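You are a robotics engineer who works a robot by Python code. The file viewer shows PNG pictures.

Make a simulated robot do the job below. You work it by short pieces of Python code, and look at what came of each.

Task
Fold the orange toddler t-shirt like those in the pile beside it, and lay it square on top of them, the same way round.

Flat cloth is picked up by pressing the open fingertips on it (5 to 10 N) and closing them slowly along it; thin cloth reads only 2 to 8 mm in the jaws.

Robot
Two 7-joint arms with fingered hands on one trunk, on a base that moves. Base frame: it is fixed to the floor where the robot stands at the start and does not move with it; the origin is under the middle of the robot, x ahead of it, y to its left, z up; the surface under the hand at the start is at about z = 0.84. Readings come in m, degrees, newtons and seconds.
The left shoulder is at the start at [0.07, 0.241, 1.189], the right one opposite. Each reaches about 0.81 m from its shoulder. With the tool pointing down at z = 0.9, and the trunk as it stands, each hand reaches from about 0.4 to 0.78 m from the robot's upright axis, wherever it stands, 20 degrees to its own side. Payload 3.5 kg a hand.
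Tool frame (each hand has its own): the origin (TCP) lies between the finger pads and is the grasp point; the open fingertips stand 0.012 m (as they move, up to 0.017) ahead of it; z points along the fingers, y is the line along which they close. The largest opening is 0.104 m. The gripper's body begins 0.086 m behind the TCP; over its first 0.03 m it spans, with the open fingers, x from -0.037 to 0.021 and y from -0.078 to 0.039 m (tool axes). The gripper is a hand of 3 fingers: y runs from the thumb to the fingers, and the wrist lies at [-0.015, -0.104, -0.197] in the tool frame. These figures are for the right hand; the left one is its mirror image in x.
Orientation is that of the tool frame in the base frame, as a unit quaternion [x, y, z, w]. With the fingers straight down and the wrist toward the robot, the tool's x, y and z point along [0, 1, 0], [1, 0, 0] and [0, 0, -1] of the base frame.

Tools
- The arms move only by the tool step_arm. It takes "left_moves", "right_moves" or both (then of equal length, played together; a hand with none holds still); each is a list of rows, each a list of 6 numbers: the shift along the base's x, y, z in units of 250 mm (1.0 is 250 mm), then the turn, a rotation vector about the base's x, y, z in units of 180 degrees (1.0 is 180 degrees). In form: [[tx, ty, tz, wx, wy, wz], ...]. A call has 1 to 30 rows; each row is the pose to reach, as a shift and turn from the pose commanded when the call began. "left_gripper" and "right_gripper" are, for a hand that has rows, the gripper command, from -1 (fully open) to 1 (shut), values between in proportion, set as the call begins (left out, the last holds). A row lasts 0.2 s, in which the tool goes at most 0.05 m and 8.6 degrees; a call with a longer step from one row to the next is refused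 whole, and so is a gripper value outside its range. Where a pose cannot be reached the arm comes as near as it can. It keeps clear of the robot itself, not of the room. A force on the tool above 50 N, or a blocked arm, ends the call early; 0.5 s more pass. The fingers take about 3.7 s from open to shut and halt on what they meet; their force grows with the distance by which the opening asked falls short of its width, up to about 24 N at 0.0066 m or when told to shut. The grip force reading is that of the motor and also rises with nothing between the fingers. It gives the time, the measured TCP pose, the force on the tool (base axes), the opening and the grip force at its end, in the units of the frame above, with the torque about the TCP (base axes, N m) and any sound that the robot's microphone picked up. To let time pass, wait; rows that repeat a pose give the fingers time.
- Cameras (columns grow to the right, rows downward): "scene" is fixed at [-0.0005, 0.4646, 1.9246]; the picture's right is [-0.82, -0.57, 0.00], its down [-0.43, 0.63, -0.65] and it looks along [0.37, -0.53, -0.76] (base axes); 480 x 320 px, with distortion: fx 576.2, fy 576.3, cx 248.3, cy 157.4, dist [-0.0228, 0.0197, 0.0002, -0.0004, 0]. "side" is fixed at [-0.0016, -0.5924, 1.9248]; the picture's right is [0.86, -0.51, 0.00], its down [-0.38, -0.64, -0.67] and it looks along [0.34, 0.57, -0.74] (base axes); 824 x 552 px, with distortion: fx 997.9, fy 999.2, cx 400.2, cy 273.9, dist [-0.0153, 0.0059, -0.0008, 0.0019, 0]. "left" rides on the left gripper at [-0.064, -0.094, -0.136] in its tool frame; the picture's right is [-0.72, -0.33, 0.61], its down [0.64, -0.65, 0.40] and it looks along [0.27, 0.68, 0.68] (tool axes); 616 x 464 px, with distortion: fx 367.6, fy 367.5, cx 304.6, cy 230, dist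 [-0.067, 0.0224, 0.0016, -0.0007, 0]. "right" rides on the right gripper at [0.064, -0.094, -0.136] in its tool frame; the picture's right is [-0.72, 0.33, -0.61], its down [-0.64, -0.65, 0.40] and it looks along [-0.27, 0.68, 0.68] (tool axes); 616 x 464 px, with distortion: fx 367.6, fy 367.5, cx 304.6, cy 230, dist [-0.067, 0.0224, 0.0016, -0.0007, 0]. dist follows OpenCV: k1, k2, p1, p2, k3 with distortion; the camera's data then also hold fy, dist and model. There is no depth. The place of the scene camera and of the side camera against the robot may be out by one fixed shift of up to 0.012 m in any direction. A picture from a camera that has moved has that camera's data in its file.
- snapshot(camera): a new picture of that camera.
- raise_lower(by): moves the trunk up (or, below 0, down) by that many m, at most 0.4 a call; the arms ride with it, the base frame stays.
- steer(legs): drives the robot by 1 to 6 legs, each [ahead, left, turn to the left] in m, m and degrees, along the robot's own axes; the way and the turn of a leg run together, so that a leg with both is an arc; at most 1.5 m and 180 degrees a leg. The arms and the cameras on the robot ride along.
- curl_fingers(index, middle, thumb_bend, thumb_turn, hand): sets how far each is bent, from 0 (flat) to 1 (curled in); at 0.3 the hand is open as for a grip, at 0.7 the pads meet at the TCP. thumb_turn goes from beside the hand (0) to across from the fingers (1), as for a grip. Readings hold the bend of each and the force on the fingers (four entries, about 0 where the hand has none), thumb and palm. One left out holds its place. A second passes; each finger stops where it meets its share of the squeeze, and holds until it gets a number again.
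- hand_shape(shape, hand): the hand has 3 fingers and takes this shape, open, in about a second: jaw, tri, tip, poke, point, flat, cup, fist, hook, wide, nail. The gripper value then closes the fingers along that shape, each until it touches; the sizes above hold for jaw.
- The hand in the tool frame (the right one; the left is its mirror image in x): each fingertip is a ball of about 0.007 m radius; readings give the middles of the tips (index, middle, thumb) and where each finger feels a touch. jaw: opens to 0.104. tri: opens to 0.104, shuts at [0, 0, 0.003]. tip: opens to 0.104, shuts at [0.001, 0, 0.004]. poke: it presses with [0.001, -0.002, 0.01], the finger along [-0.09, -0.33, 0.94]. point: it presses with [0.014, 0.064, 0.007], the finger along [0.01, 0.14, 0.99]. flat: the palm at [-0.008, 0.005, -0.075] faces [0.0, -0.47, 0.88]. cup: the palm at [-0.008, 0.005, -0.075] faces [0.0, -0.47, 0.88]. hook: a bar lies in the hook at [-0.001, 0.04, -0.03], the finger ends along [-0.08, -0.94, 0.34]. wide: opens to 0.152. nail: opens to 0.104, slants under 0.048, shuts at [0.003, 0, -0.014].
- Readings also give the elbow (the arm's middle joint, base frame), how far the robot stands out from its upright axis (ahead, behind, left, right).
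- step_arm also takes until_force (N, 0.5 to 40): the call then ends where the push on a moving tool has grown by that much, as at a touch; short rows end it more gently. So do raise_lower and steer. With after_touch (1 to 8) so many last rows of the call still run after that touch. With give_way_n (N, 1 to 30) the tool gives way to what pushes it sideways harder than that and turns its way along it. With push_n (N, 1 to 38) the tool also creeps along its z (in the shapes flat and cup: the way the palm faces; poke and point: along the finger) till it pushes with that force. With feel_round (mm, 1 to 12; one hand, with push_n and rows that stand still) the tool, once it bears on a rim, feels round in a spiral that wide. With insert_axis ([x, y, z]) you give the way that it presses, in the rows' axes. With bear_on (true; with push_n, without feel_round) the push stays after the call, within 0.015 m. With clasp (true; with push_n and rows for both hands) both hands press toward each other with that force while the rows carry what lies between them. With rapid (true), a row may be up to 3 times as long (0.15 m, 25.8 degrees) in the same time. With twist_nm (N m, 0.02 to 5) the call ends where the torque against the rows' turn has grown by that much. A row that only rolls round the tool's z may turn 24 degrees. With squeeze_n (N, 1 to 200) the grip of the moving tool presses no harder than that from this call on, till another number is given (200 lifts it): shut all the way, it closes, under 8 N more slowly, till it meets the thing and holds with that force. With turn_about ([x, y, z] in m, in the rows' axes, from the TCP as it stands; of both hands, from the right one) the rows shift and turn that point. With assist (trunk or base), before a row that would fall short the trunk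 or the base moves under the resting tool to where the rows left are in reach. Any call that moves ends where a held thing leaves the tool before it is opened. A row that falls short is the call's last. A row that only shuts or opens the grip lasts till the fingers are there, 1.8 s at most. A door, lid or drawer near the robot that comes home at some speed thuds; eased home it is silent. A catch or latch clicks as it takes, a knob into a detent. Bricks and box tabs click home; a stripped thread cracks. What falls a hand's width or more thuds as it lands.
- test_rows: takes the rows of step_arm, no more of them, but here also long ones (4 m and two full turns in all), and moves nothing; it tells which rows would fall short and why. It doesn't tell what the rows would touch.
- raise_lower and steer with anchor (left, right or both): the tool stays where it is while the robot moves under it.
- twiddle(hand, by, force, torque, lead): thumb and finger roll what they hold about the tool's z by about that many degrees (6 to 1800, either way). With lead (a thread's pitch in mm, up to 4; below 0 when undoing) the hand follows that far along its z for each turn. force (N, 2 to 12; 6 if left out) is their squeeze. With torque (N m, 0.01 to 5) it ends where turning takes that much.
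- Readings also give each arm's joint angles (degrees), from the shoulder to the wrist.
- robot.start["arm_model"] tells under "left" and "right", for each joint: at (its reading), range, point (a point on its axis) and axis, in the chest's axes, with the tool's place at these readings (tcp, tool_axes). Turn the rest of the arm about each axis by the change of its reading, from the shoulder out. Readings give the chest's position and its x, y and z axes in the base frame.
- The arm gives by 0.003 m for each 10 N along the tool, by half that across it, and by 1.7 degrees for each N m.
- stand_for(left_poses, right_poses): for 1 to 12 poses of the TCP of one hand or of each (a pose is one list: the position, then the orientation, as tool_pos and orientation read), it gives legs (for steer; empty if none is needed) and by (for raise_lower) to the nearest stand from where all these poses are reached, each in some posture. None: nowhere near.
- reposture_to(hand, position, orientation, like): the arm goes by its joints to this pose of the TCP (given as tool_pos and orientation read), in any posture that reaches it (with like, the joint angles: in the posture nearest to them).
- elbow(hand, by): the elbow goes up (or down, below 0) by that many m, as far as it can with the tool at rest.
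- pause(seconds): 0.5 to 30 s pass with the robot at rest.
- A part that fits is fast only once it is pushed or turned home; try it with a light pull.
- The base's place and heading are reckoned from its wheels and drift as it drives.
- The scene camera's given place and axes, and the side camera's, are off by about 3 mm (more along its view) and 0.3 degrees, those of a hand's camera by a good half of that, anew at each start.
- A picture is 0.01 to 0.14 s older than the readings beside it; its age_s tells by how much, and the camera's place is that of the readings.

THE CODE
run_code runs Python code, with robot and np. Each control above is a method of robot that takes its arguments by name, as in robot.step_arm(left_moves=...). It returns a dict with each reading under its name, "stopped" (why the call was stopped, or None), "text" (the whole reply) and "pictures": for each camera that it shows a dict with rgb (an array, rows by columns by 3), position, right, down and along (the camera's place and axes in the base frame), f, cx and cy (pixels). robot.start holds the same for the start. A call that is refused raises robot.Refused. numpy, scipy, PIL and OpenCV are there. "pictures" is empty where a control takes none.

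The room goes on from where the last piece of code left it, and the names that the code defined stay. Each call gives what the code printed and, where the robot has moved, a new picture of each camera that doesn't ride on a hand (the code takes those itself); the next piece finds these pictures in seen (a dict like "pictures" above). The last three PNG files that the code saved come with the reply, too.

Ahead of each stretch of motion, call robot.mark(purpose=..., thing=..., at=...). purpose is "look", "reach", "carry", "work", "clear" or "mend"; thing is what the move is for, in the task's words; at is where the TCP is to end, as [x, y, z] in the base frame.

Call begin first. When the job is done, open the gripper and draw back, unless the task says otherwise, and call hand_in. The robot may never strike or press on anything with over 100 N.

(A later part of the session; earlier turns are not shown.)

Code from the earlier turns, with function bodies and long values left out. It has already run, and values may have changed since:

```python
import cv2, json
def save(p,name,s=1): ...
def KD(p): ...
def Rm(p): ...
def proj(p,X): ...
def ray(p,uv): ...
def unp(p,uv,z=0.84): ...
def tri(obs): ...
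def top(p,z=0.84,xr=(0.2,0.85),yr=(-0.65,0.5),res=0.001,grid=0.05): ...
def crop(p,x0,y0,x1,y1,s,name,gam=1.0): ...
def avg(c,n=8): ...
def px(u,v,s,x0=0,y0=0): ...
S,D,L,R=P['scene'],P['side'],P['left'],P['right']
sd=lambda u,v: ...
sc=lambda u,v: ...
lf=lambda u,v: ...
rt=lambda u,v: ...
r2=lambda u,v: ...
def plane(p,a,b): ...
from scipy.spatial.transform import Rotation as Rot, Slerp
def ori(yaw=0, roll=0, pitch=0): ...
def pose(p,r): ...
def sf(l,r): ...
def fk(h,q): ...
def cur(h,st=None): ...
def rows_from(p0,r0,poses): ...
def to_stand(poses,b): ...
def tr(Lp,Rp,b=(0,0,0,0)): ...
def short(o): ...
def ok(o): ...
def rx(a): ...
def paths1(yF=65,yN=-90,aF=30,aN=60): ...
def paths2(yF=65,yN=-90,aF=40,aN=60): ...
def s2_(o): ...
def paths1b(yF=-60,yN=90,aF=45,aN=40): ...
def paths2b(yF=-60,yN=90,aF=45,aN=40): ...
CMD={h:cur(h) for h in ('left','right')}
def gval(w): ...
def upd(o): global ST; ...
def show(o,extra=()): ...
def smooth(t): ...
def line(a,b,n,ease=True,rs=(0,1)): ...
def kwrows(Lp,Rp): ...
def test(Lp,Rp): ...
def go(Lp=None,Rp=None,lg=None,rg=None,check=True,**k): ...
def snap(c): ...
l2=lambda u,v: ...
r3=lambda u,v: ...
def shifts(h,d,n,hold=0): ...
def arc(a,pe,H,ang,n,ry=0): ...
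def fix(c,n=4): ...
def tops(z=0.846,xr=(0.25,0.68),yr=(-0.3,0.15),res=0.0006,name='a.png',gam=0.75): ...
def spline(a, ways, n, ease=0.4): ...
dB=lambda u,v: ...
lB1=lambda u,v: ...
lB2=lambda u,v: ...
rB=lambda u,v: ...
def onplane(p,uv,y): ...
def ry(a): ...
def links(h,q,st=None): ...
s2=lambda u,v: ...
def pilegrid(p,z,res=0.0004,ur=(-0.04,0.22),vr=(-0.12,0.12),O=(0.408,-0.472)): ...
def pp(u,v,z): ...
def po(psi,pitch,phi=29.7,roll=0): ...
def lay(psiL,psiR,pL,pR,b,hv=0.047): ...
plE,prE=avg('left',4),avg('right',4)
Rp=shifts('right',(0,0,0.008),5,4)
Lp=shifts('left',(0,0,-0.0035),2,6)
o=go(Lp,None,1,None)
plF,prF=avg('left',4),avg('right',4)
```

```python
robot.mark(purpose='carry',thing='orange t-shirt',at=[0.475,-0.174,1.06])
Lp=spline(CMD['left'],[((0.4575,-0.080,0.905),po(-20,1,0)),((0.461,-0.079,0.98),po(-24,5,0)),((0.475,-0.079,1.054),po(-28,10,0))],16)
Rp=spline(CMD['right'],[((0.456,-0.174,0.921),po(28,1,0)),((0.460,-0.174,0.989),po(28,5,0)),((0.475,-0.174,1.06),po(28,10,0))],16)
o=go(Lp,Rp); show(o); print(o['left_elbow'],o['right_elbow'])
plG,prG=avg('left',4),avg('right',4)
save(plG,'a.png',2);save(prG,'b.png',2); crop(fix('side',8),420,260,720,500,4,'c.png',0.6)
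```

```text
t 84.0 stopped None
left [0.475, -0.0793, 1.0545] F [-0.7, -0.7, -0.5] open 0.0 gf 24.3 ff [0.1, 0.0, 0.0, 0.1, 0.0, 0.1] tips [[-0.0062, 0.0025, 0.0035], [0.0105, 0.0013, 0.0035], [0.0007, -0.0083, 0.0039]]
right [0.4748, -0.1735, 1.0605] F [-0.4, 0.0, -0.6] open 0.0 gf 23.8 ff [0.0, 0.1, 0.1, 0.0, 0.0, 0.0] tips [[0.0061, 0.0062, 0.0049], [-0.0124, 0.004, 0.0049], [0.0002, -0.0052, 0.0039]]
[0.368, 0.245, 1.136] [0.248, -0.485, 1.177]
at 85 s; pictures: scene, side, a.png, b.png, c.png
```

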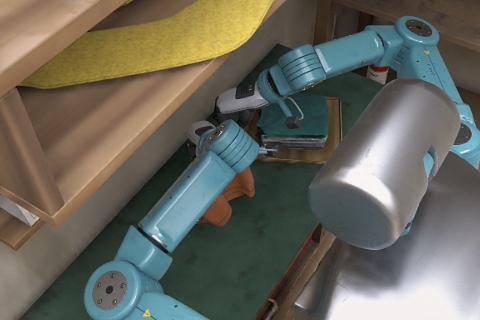

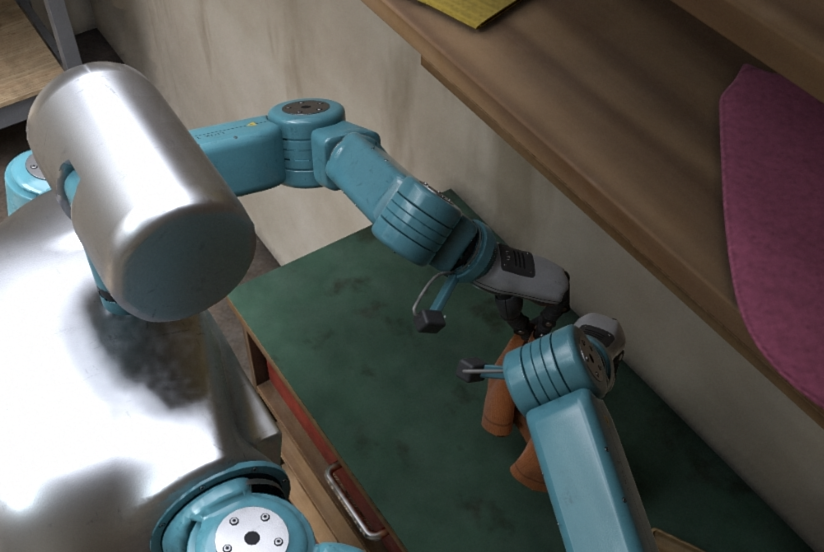

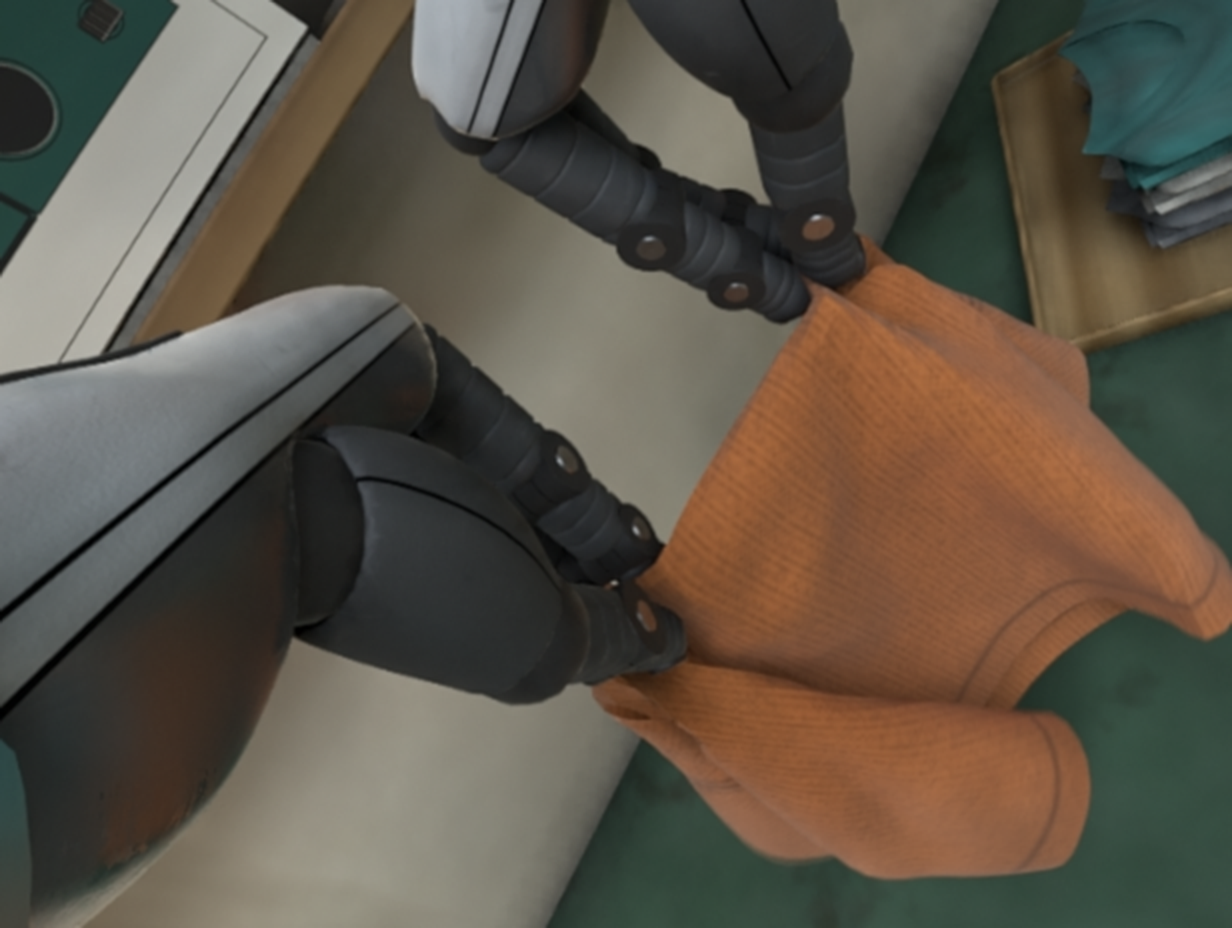

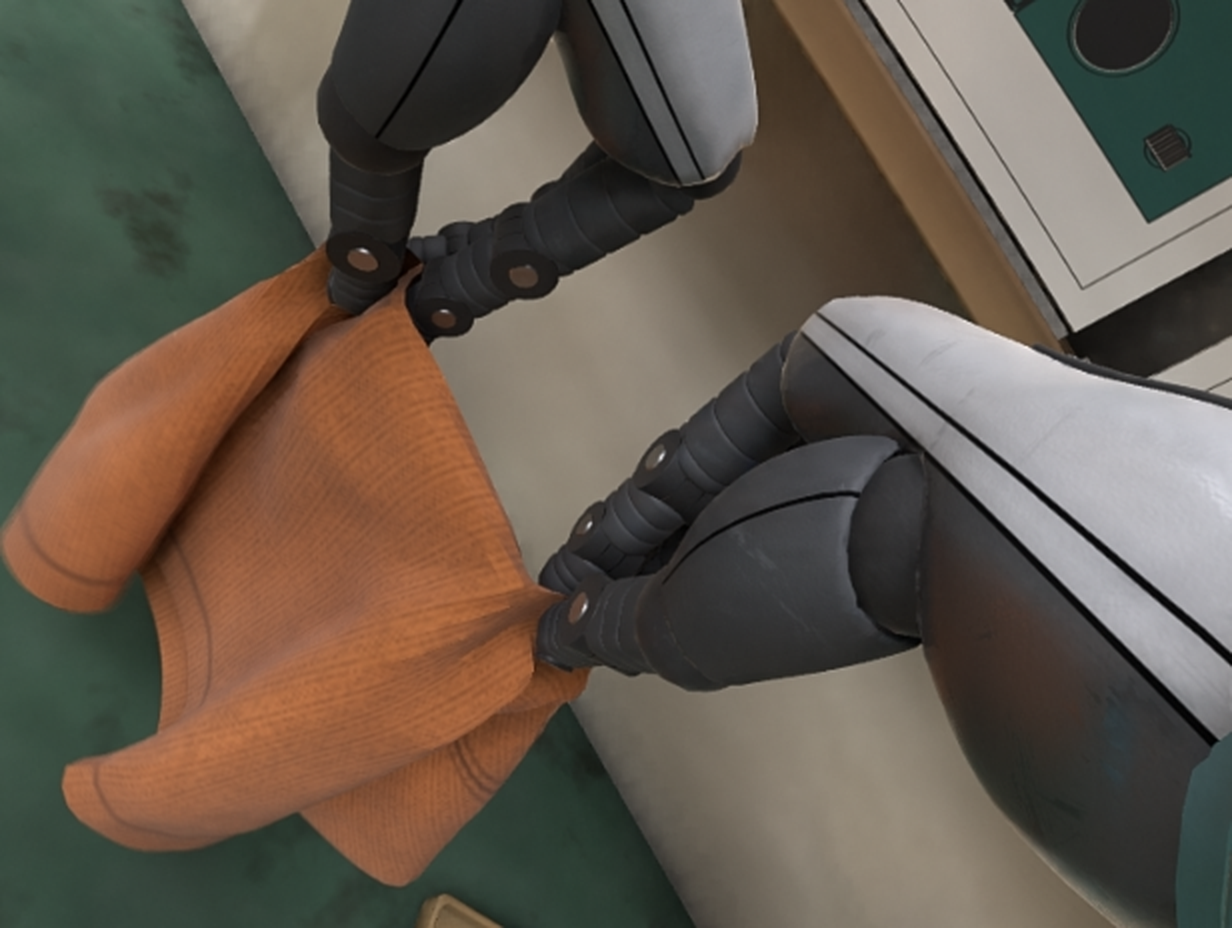

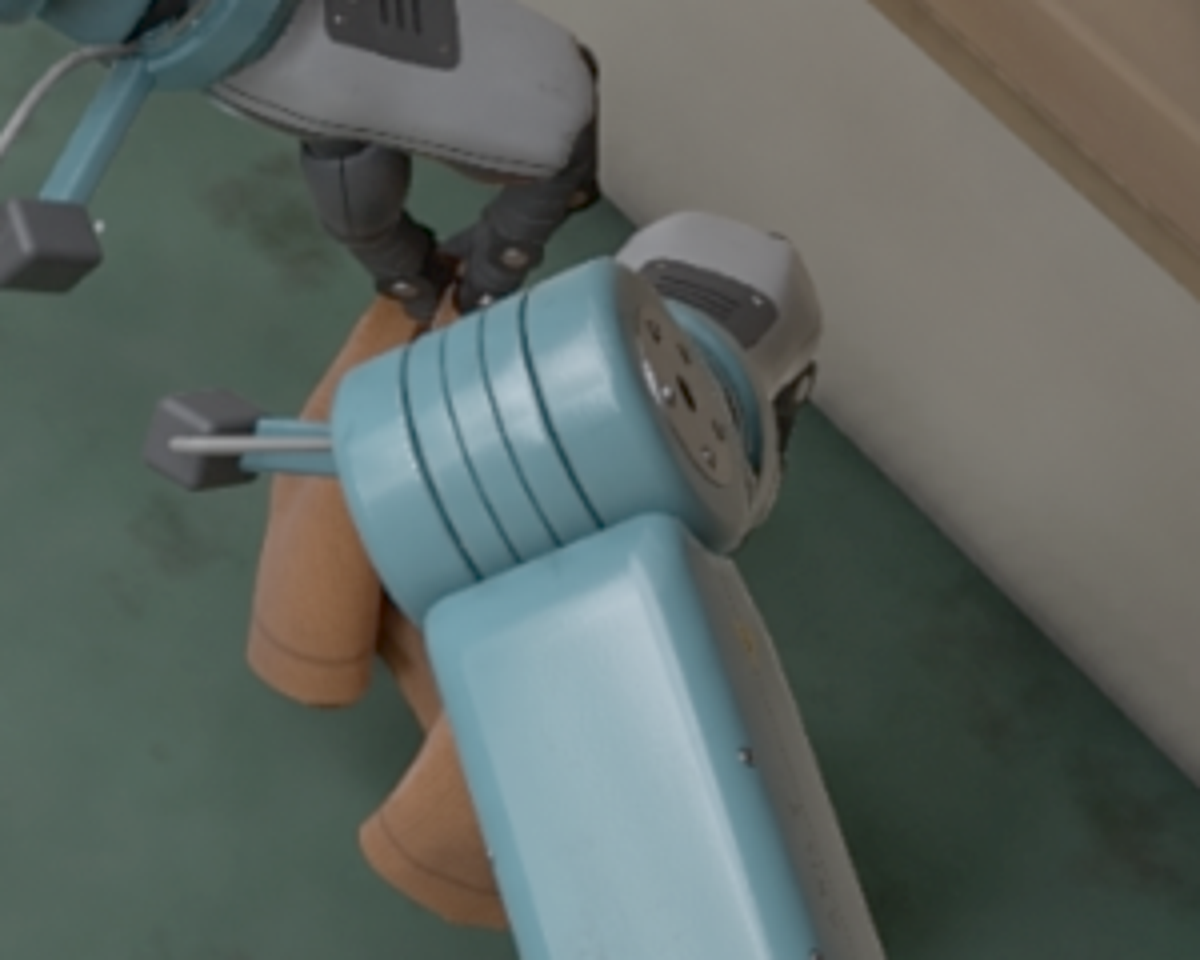

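```python
SG,DG=fix('scene',8),fix('side',8)
ims=[top(p,0.895,(0.36,0.58),(-0.25,0.0),0.0005,0.02) for p in (plG,prG,SG,DG)]
save((255*(np.vstack([np.hstack(ims[:2]),np.hstack(ims[2:])])/255.)**0.7).astype(np.uint8),'a.png')
print(tri([(plG,px(1205,637,2)),(prG,px(68,765,2)),(DG,px(360,835,4,420,260))]))
crop(SG,170,130,290,240,10,'b.png',0.6)
```

```text
(array([ 0.4122, -0.1461,  0.9117]), [np.float64(0.000306088031761247), np.float64(0.0004042549486502382), np.float64(0.000652702276429068)])
at 86 s; pictures: a.png, b.png
```

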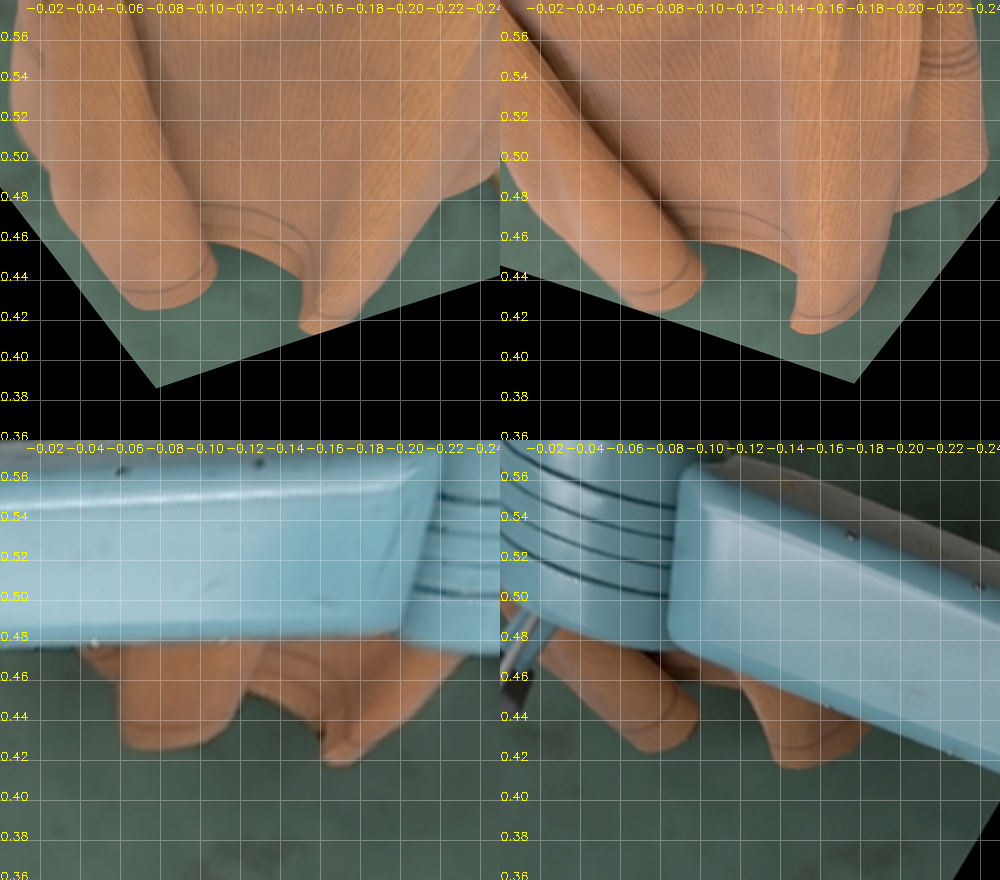

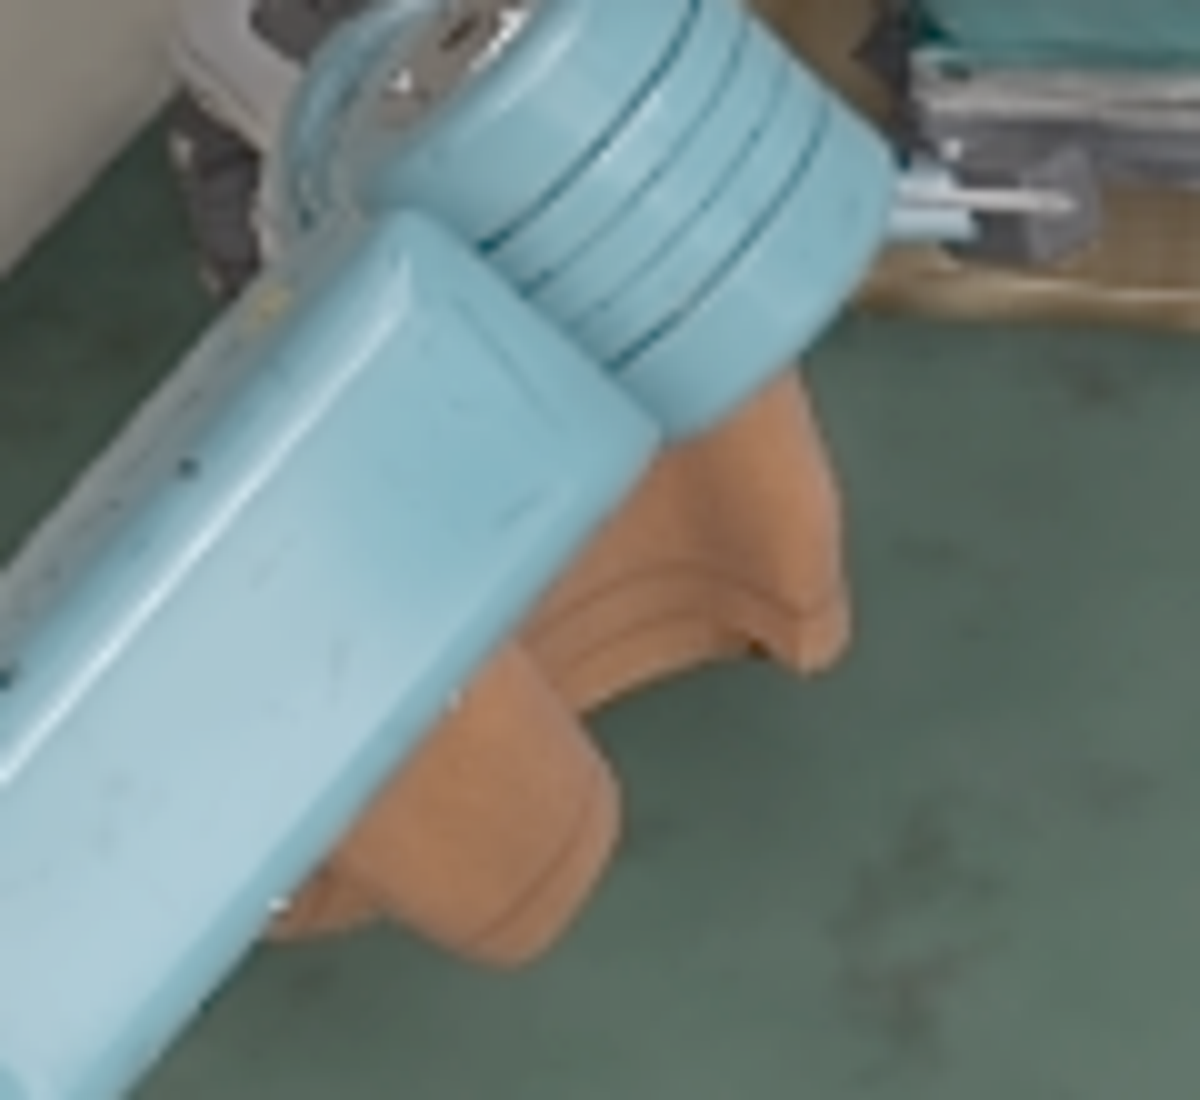

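```python
def isect(pa,la,pb,lb,ys):
    n1,c1=plane(pa,*la); n2,c2=plane(pb,*lb)
    return [np.linalg.solve(np.array([n1,n2,[0,1,0]]),[c1,c2,y]).round(3).tolist() for y in ys]
print('ledge low',isect(R,(px(280,0,2),px(700,372,2)),plG,(px(232,305,2),px(412,10,2)),(-0.1,-0.25,-0.4)))
print('ledge low',isect(R,(px(280,0,2),px(700,372,2)),prG,(px(775,0,2),px(965,310,2)),(-0.1,-0.25,-0.4)))
print('ledge low',isect(L,(px(560,380,2),px(940,0,2)),prG,(px(775,0,2),px(965,310,2)),(0.1,-0.1)))
d=ray(R,[px(805,470,2)])[0]; print('ledge seen to',R['position']+d*(1.14-R['position'][2])/d[2])
def elbow_worst(h,p,r,b):
    Rz=Rot.from_euler('z',b[2],degrees=True); sg=1 if h=='left' else -1
    sh=Rz.apply([0.07,sg*0.2405,1.19+b[3]])+[b[0],b[1],0]
    w=np.array(p)+r.apply([0.015*sg,-0.104,-0.197]); d=np.linalg.norm(w-sh); u=(w-sh)/d
    a=(0.303**2-0.28**2+d*d)/(2*d); rad=np.sqrt(max(0.303**2-a*a,0)); c=sh+a*u
    e=np.array([0,sg,0.]); e-=u*(e@u); e/=np.linalg.norm(e)
    return c+rad*e,d
def lay(psiL,psiR,b,hv=0.0475):
    us=[(0.20,1.07,50),(0.12,1.02,45),(0.05,0.97,38),(0.0,0.925,30)]
    Rz=Rot.from_euler('z',b[2],degrees=True); t=np.array([b[0],b[1],0])
    Lq=[(pp(u,0.002+hv,z),po(psiL,p)) for u,z,p in us]
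    Rq=[(pp(u,0.002-hv,z),po(psiR,p)) for u,z,p in us]
    return Lq,Rq
for b in [(-0.06,-0.28,0,0),(-0.06,-0.22,-12,0),(-0.02,-0.2,-15,0),(-0.03,-0.17,-20,0),(-0.03,-0.15,-25,0),(0,-0.15,-25,0),(0,-0.12,-30,0),(0,-0.17,-20,0),(-0.06,-0.2,-18,0)]:
    for psL,psR in ((-35,18),(-45,12)):
        Lq,Rq=lay(psL,psR,b)
        print(b,psL,psR,s2_(tr(Lq,Rq,b)),[ (round(elbow_worst('right',*q,b)[0][1],3),round(elbow_worst('right',*q,b)[1],2)) for q in (Rq[0],Rq[-1])])
```

```text
ledge low [[0.565, -0.1, 1.154], [0.573, -0.25, 1.155], [0.581, -0.4, 1.156]]
ledge low [[0.564, -0.1, 1.155], [0.577, -0.25, 1.152], [0.59, -0.4, 1.15]]
ledge low [[0.555, 0.1, 1.157], [0.567, -0.1, 1.154]]
ledge seen to [ 0.6009 -0.3725  1.14  ]
(-0.06, -0.28, 0, 0) -35 18 ['l:ok', 'r:ok'] [(np.float64(-0.731), np.float64(0.44)), (np.float64(-0.808), np.float64(0.34))]
(-0.06, -0.28, 0, 0) -45 12 ['l:ok', 'r:ok'] [(np.float64(-0.731), np.float64(0.43)), (np.float64(-0.808), np.float64(0.33))]
(-0.06, -0.22, -12, 0) -35 18 ['l:ok', 'r:ok'] [(np.float64(-0.666), np.float64(0.5)), (np.float64(-0.752), np.float64(0.4))]
(-0.06, -0.22, -12, 0) -45 12 ['l:ok', 'r:ok'] [(np.float64(-0.668), np.float64(0.49)), (np.float64(-0.753), np.float64(0.4))]
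(-0.02, -0.2, -15, 0) -35 18 ['l:row 4 (row 4: joint 2, 6 at its end; short by 0.024 m and 2.0 degrees; th', 'r:ok'] [(np.float64(-0.672), np.float64(0.48)), (np.float64(-0.742), np.float64(0.39))]
(-0.02, -0.2, -15, 0) -45 12 ['l:ok', 'r:ok'] [(np.float64(-0.674), np.float64(0.47)), (np.float64(-0.743), np.float64(0.38))]
(-0.03, -0.17, -20, 0) -35 18 ['l:ok', 'r:ok'] [(np.float64(-0.625), np.float64(0.51)), (np.float64(-0.706), np.float64(0.43))]
(-0.03, -0.17, -20, 0) -45 12 ['l:ok', 'r:ok'] [(np.float64(-0.629), np.float64(0.5)), (np.float64(-0.708), np.float64(0.42))]
(-0.03, -0.15, -25, 0) -35 18 ['l:ok', 'r:ok'] [(np.float64(-0.586), np.float64(0.54)), (np.float64(-0.678), np.float64(0.46))]
(-0.03, -0.15, -25, 0) -45 12 ['l:ok', 'r:ok'] [(np.float64(-0.592), np.float64(0.53)), (np.float64(-0.68), np.float64(0.45))]
(0, -0.15, -25, 0) -35 18 ['l:row 4 (row 4: joint 2, 6 at its end; short by 0.046 m and 5.0 degrees; no', 'r:ok'] [(np.float64(-0.614), np.float64(0.51)), (np.float64(-0.688), np.float64(0.44))]
(0, -0.15, -25, 0) -45 12 ['l:ok', 'r:ok'] [(np.float64(-0.618), np.float64(0.5)), (np.float64(-0.689), np.float64(0.43))]
(0, -0.12, -30, 0) -35 18 ['l:row 4 (row 4: joint 2, 6 at its end; short by 0.033 m and 4.0 degrees; no', 'r:ok'] [(np.float64(-0.563), np.float64(0.54)), (np.float64(-0.648), np.float64(0.47))]
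(0, -0.12, -30, 0) -45 12 ['l:ok', 'r:ok'] [(np.float64(-0.57), np.float64(0.53)), (np.float64(-0.65), np.float64(0.46))]
(0, -0.17, -20, 0) -35 18 ['l:row 3, 4 (row 3: joint 2, 6 at its end; short by 0.009 m and 0.0 degrees;', 'r:ok'] [(np.float64(-0.648), np.float64(0.48)), (np.float64(-0.714), np.float64(0.41))]
(0, -0.17, -20, 0) -45 12 ['l:ok', 'r:ok'] [(np.float64(-0.651), np.float64(0.48)), (np.float64(-0.715), np.float64(0.4))]
(-0.06, -0.2, -18, 0) -35 18 ['l:ok', 'r:ok'] [(np.float64(-0.629), np.float64(0.53)), (np.float64(-0.727), np.float64(0.44))]
(-0.06, -0.2, -18, 0) -45 12 ['l:ok', 'r:ok'] [(np.float64(-0.634), np.float64(0.52)), (np.float64(-0.728), np.float64(0.43))]
at 86 s; pictures: scene, side
```

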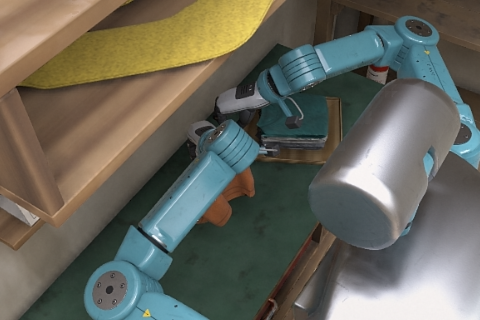

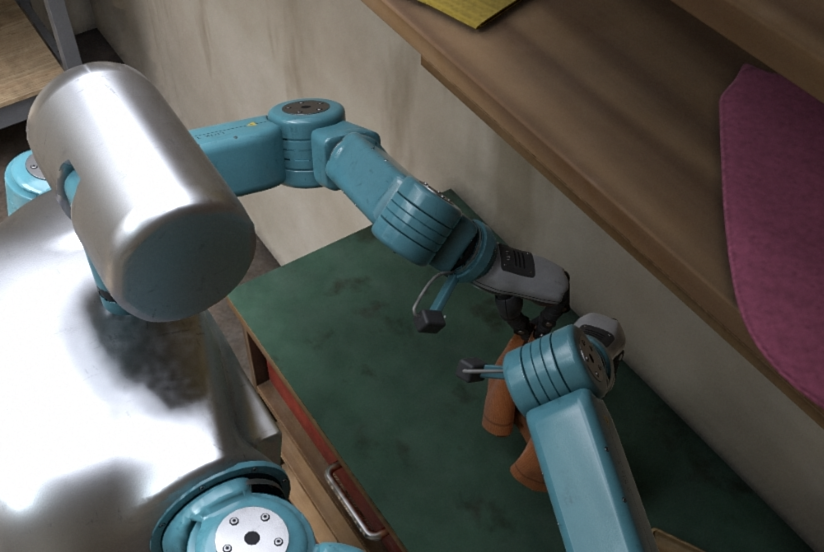

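```python
HV=0.0475; DZ=-0.006
def both(u,v,z,pitch,phi=29.7,psL=-32,psR=24,dz=DZ):
    c=pp(u,v,z); lat=np.array([-np.sin(np.radians(phi)),np.cos(np.radians(phi)),0])
    return (c+HV*lat+[0,0,dz],po(psL,pitch,phi)),(c-HV*lat,po(psR,pitch,phi))
HANDPTS=np.array([[x,y,z] for x in (-0.03,0.022) for y,z in ((0.012,0.0),(0.032,-0.035),(0.05,-0.07),(0.04,-0.09),(0.039,-0.116),(0.0,-0.15))])
def ledge_clear(h,q):
    pts=HANDPTS*[(-1 if h=='left' else 1),1,1]; W=q[0]+q[1].apply(pts)
    dx=(0.562-0.045*W[:,1])-W[:,0]; dz=1.15-W[:,2]
    return float(np.min(np.where((dx>0)&(dz>0),np.hypot(dx,dz),np.maximum(dx,dz))))
for M in [both(0.215,0.17,1.062,30,15),both(0.22,0.19,1.062,35,15),both(0.225,0.2,1.062,40,20)]:
    print('M',M[0][0],M[1][0],s2_(tr([M[0]],[M[1]])),ledge_clear('right',M[1]))
M=both(0.215,0.17,1.062,30,15)
for b in [(-0.03,-0.15,-25,0),(-0.04,-0.17,-20,0),(-0.05,-0.16,-25,0),(-0.06,-0.19,-18,0)]:
  for psL in (-32,-40):
    W=[M,both(0.21,0.08,1.06,52,25,psL),both(0.21,0.002,1.056,60,29.7,psL),both(0.13,0.002,1.0,52,29.7,psL),both(0.05,0.002,0.96,42,29.7,psL),both(0.0,0.002,0.925,35,29.7,psL),both(-0.035,0.002,0.925,30,29.7,psL)]
    print(b,psL,s2_(tr([w[0] for w in W],[w[1] for w in W],b)),[round(ledge_clear('right',w[1]),3) for w in W[:4]],round(elbow_worst('right',*W[-1][1],b)[0][1],3))
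```

```text
M [ 0.4982 -0.1719  1.056 ] [ 0.5228 -0.2637  1.062 ] ['l:ok', 'r:ok'] 0.03473613232318029
M [ 0.4927 -0.1521  1.056 ] [ 0.5173 -0.2438  1.062 ] ['l:ok', 'r:ok'] 0.04709589885339216
M [ 0.4881 -0.1422  1.056 ] [ 0.5206 -0.2314  1.062 ] ['l:ok', 'r:ok'] 0.05032655052618784
(-0.03, -0.15, -25, 0) -32 ['l:row 6, 7 (row 6: joint 2, 6 at its end; short by 0.043 m and 5.0 degrees;', 'r:ok'] [0.035, 0.022, 0.009, 0.081] -0.686
(-0.03, -0.15, -25, 0) -40 ['l:row 7 (row 7: joint 2, 6 at its end; short by 0.022 m and 3.0 degrees; no', 'r:ok'] [0.035, 0.022, 0.009, 0.081] -0.686
(-0.04, -0.17, -20, 0) -32 ['l:row 6, 7 (row 6: joint 2, 6 at its end; short by 0.021 m and 2.0 degrees;', 'r:ok'] [0.035, 0.022, 0.009, 0.081] -0.711
(-0.04, -0.17, -20, 0) -40 ['l:row 7 (row 7: joint 2, 6 at its end; short by 0.02 m and 3.0 degrees; no ', 'r:ok'] [0.035, 0.022, 0.009, 0.081] -0.711
(-0.05, -0.16, -25, 0) -32 ['l:row 7 (row 7: joint 2, 6 at its end; short by 0.023 m and 3.0 degrees; no', 'r:ok'] [0.035, 0.022, 0.009, 0.081] -0.69
(-0.05, -0.16, -25, 0) -40 ['l:ok', 'r:ok'] [0.035, 0.022, 0.009, 0.081] -0.69
(-0.06, -0.19, -18, 0) -32 ['l:row 7 (row 7: joint 2, 6 at its end; short by 0.021 m and 3.0 degrees; no', 'r:ok'] [0.035, 0.022, 0.009, 0.081] -0.727
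(-0.06, -0.19, -18, 0) -40 ['l:ok', 'r:ok'] [0.035, 0.022, 0.009, 0.081] -0.727
at 86 s; pictures: scene, side
```

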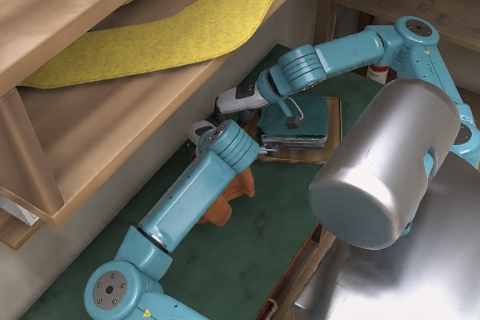

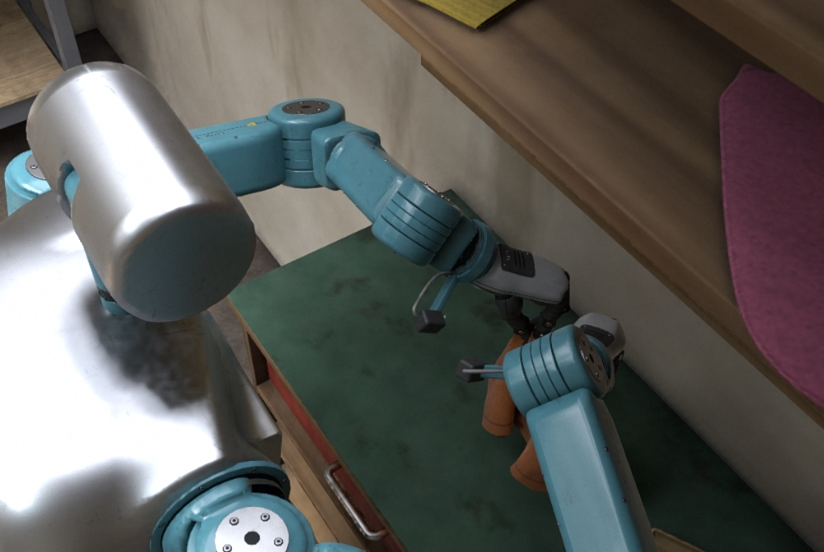

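```python
M=both(0.215,0.17,1.062,30,15,-33,26)
robot.mark(purpose='carry',thing='orange t-shirt',at=list(M[1][0]))
o=go(line(CMD['left'],M[0],9),line(CMD['right'],M[1],9)); show(o); print(o['left_elbow'],o['right_elbow'])
plH,prH=avg('left',4),avg('right',4); SHh,DHh=fix('scene'),fix('side')
o=upd(robot.steer(legs=[[-0.03,-0.178,-25]],anchor='both')); print(o['text'])
for h in CMD: CMD[h]=cur(h)
plI,prI=avg('left',4),avg('right',4)
save(np.hstack([plH['rgb'],prH['rgb']]),'a.png');save(plI,'b.png',2);save(prI,'c.png',2)
```

```text
t 88.3 stopped None
left [0.4985, -0.1714, 1.0561] F [0.7, 0.3, 1.0] open 0.0 gf 24.3 ff [0.0, 0.0, 0.1, 0.0, 0.0, 0.0] tips [[-0.0062, 0.0025, 0.0035], [0.0108, 0.0005, 0.003], [0.0007, -0.0083, 0.0039]]
right [0.5227, -0.2632, 1.0621] F [-0.4, 0.5, -0.8] open 0.0 gf 24.3 ff [0.0, 0.1, 0.0, 0.0, 0.1, 0.0] tips [[0.0059, 0.0047, 0.0046], [-0.0121, 0.0034, 0.005], [0.0002, -0.0052, 0.0039]]
[0.352, 0.129, 1.19] [0.147, -0.533, 1.175]
clock: 93.3
left_tool_pos: [0.4975, -0.1716, 1.0562]
left_orientation: [0.783, 0.565, 0.242, 0.092]
left_contact_force: [1.0, -0.9, 1.1]
left_moment: [0.07, 0.29, 0.05]
left_opening: 0.0
left_gripper_force: 24.1
left_shape: jaw
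left_bend: [0.69, 0.71, 0.7, 1.0]
left_finger forces: [0.0, 0.0, 0.0, 0.0, 0.1, 0.0]
left_fingertips: [[-0.0062, 0.0025, 0.0035], [0.0108, 0.0005, 0.003], [0.0007, -0.0083, 0.0039]]
left_joint angles: [98.1, 50.1, -90.6, 134.1, 26.5, -101.1, 78.2]
left_elbow: [0.383, 0.125, 1.19]
right_tool_pos: [0.5214, -0.2628, 1.062]
right_orientation: [0.401, 0.879, 0.165, 0.198]
right_contact_force: [0.0, 0.6, -0.7]
right_moment: [0.02, -0.01, 0.02]
right_opening: 0.0
right_gripper_force: 23.5
right_shape: jaw
right_bend: [0.68, 0.71, 0.7, 1.0]
right_finger forces: [0.1, 0.0, 0.0, 0.1, 0.0, 0.0]
right_fingertips: [[0.0059, 0.0047, 0.0046], [-0.0121, 0.0034, 0.005], [0.0002, -0.0052, 0.0039]]
right_joint angles: [89.1, 7.1, -77.8, 80.9, 57.0, -37.2, 10.7]
right_elbow: [0.16, -0.547, 1.149]
trunk travel left (down, up): [-0.286, 0.468]
robot x, y, heading: [-0.0664, -0.1617, -25.1]
stands out: [0.6, 0.24, 0.51, 0.32]
chest position: [-0.0232, -0.1846, 1.1925]
chest axes: [[0.8958, -0.4224, -0.1382], [0.4266, 0.9045, 0.0002], [0.125, -0.0591, 0.9904]]
at 94 s; pictures: scene, side, a.png, b.png, c.png
```

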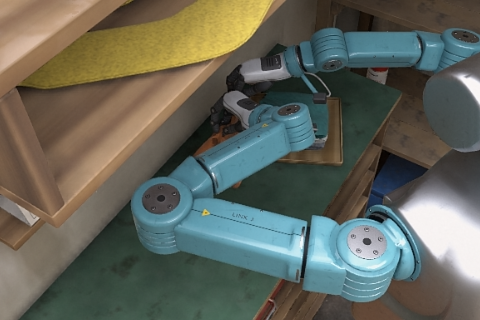

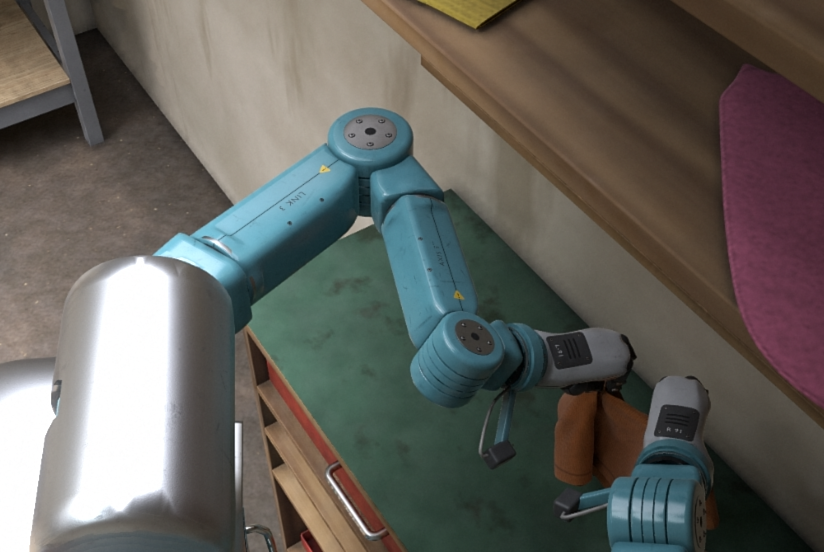

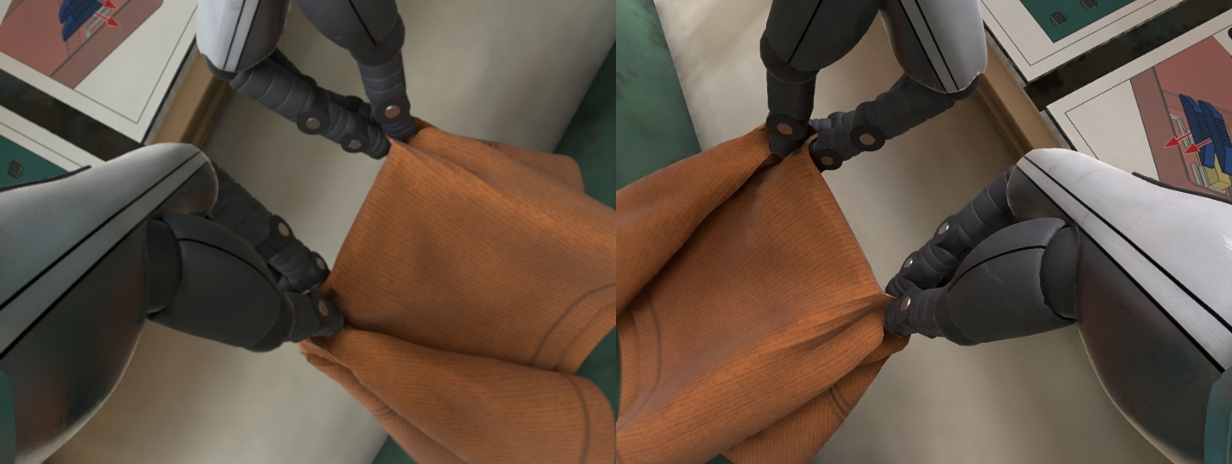

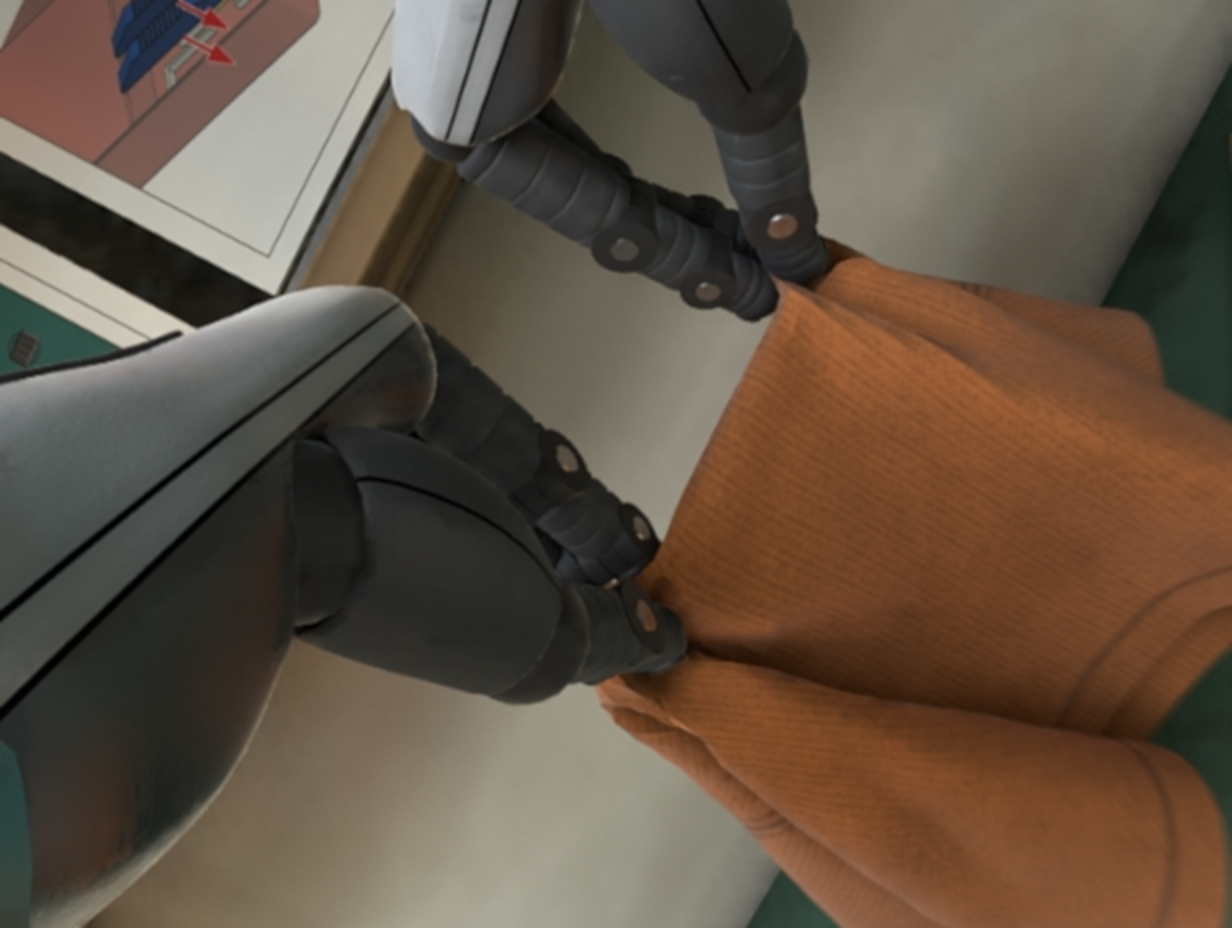

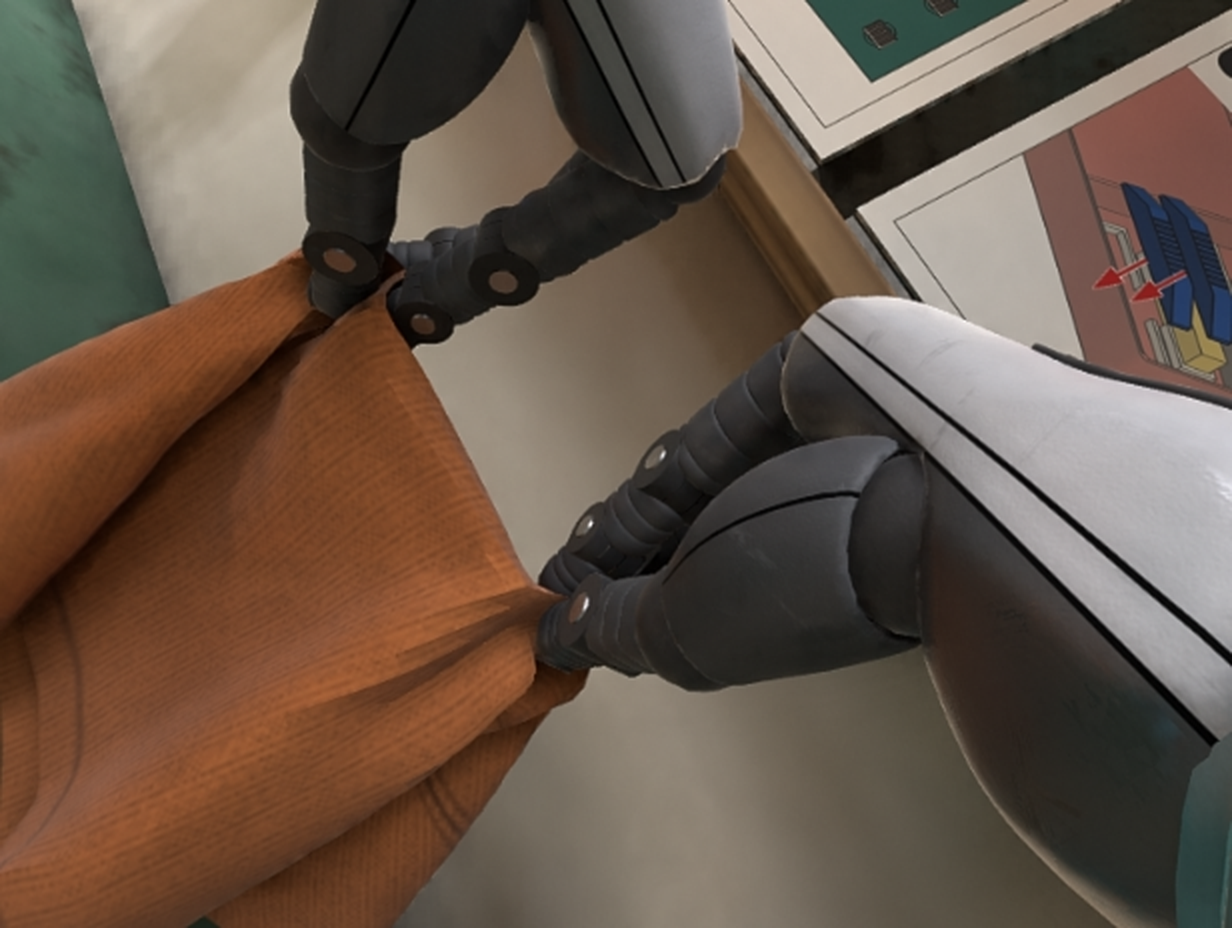

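```python
SI,DI=fix('scene',8),fix('side',8)
def patchshift(a,b,c,r=14,s=8):
    A=cv2.resize(cv2.cvtColor(a['rgb'],cv2.COLOR_RGB2GRAY),None,fx=4,fy=4,interpolation=cv2.INTER_CUBIC); B=cv2.resize(cv2.cvtColor(b['rgb'],cv2.COLOR_RGB2GRAY),None,fx=4,fy=4,interpolation=cv2.INTER_CUBIC)
    u,v=int(c[0]*4),int(c[1]*4); T=A[v-4*r:v+4*r,u-4*r:u+4*r]; W=B[v-4*(r+s):v+4*(r+s),u-4*(r+s):u+4*(r+s)]
    m=cv2.matchTemplate(W,T,cv2.TM_CCOEFF_NORMED); _,mx,_,loc=cv2.minMaxLoc(m); return np.array(loc)/4-s,mx
for h in ('left','right'):
    X=CMD[h][0]+CMD[h][1].apply([0,0.0,-0.11])
    for nm,a,b in (('scene',SHh,SI),('side',DHh,DI)):
        c=proj(b,[X])[0]; d,mx=patchshift(a,b,c,r=12 if nm=='scene' else 18)
        print(h,nm,c.round(1),d,round(mx,2),(unp(b,[c+d],X[2])-X)[0])
crop(DI,520,320,760,552,5,'a.png',0.6); crop(SI,170,40,350,200,7,'b.png',0.6)
```

```text
left scene [247.4 102. ] [ 0.   -0.75] 0.99 [ 0.0011 -0.0017  0.    ]
left side [581.9 353.6] [1.5  0.75] 1.0 [ 0.0007 -0.0015  0.    ]
right scene [263.4  68.5] [ 0.75 -0.25] 0.99 [-0.0008 -0.0015  0.    ]
right side [665.7 407.1] [1.   2.25] 1.0 [-0.0008 -0.0023  0.    ]
at 95 s; pictures: a.png, b.png
```

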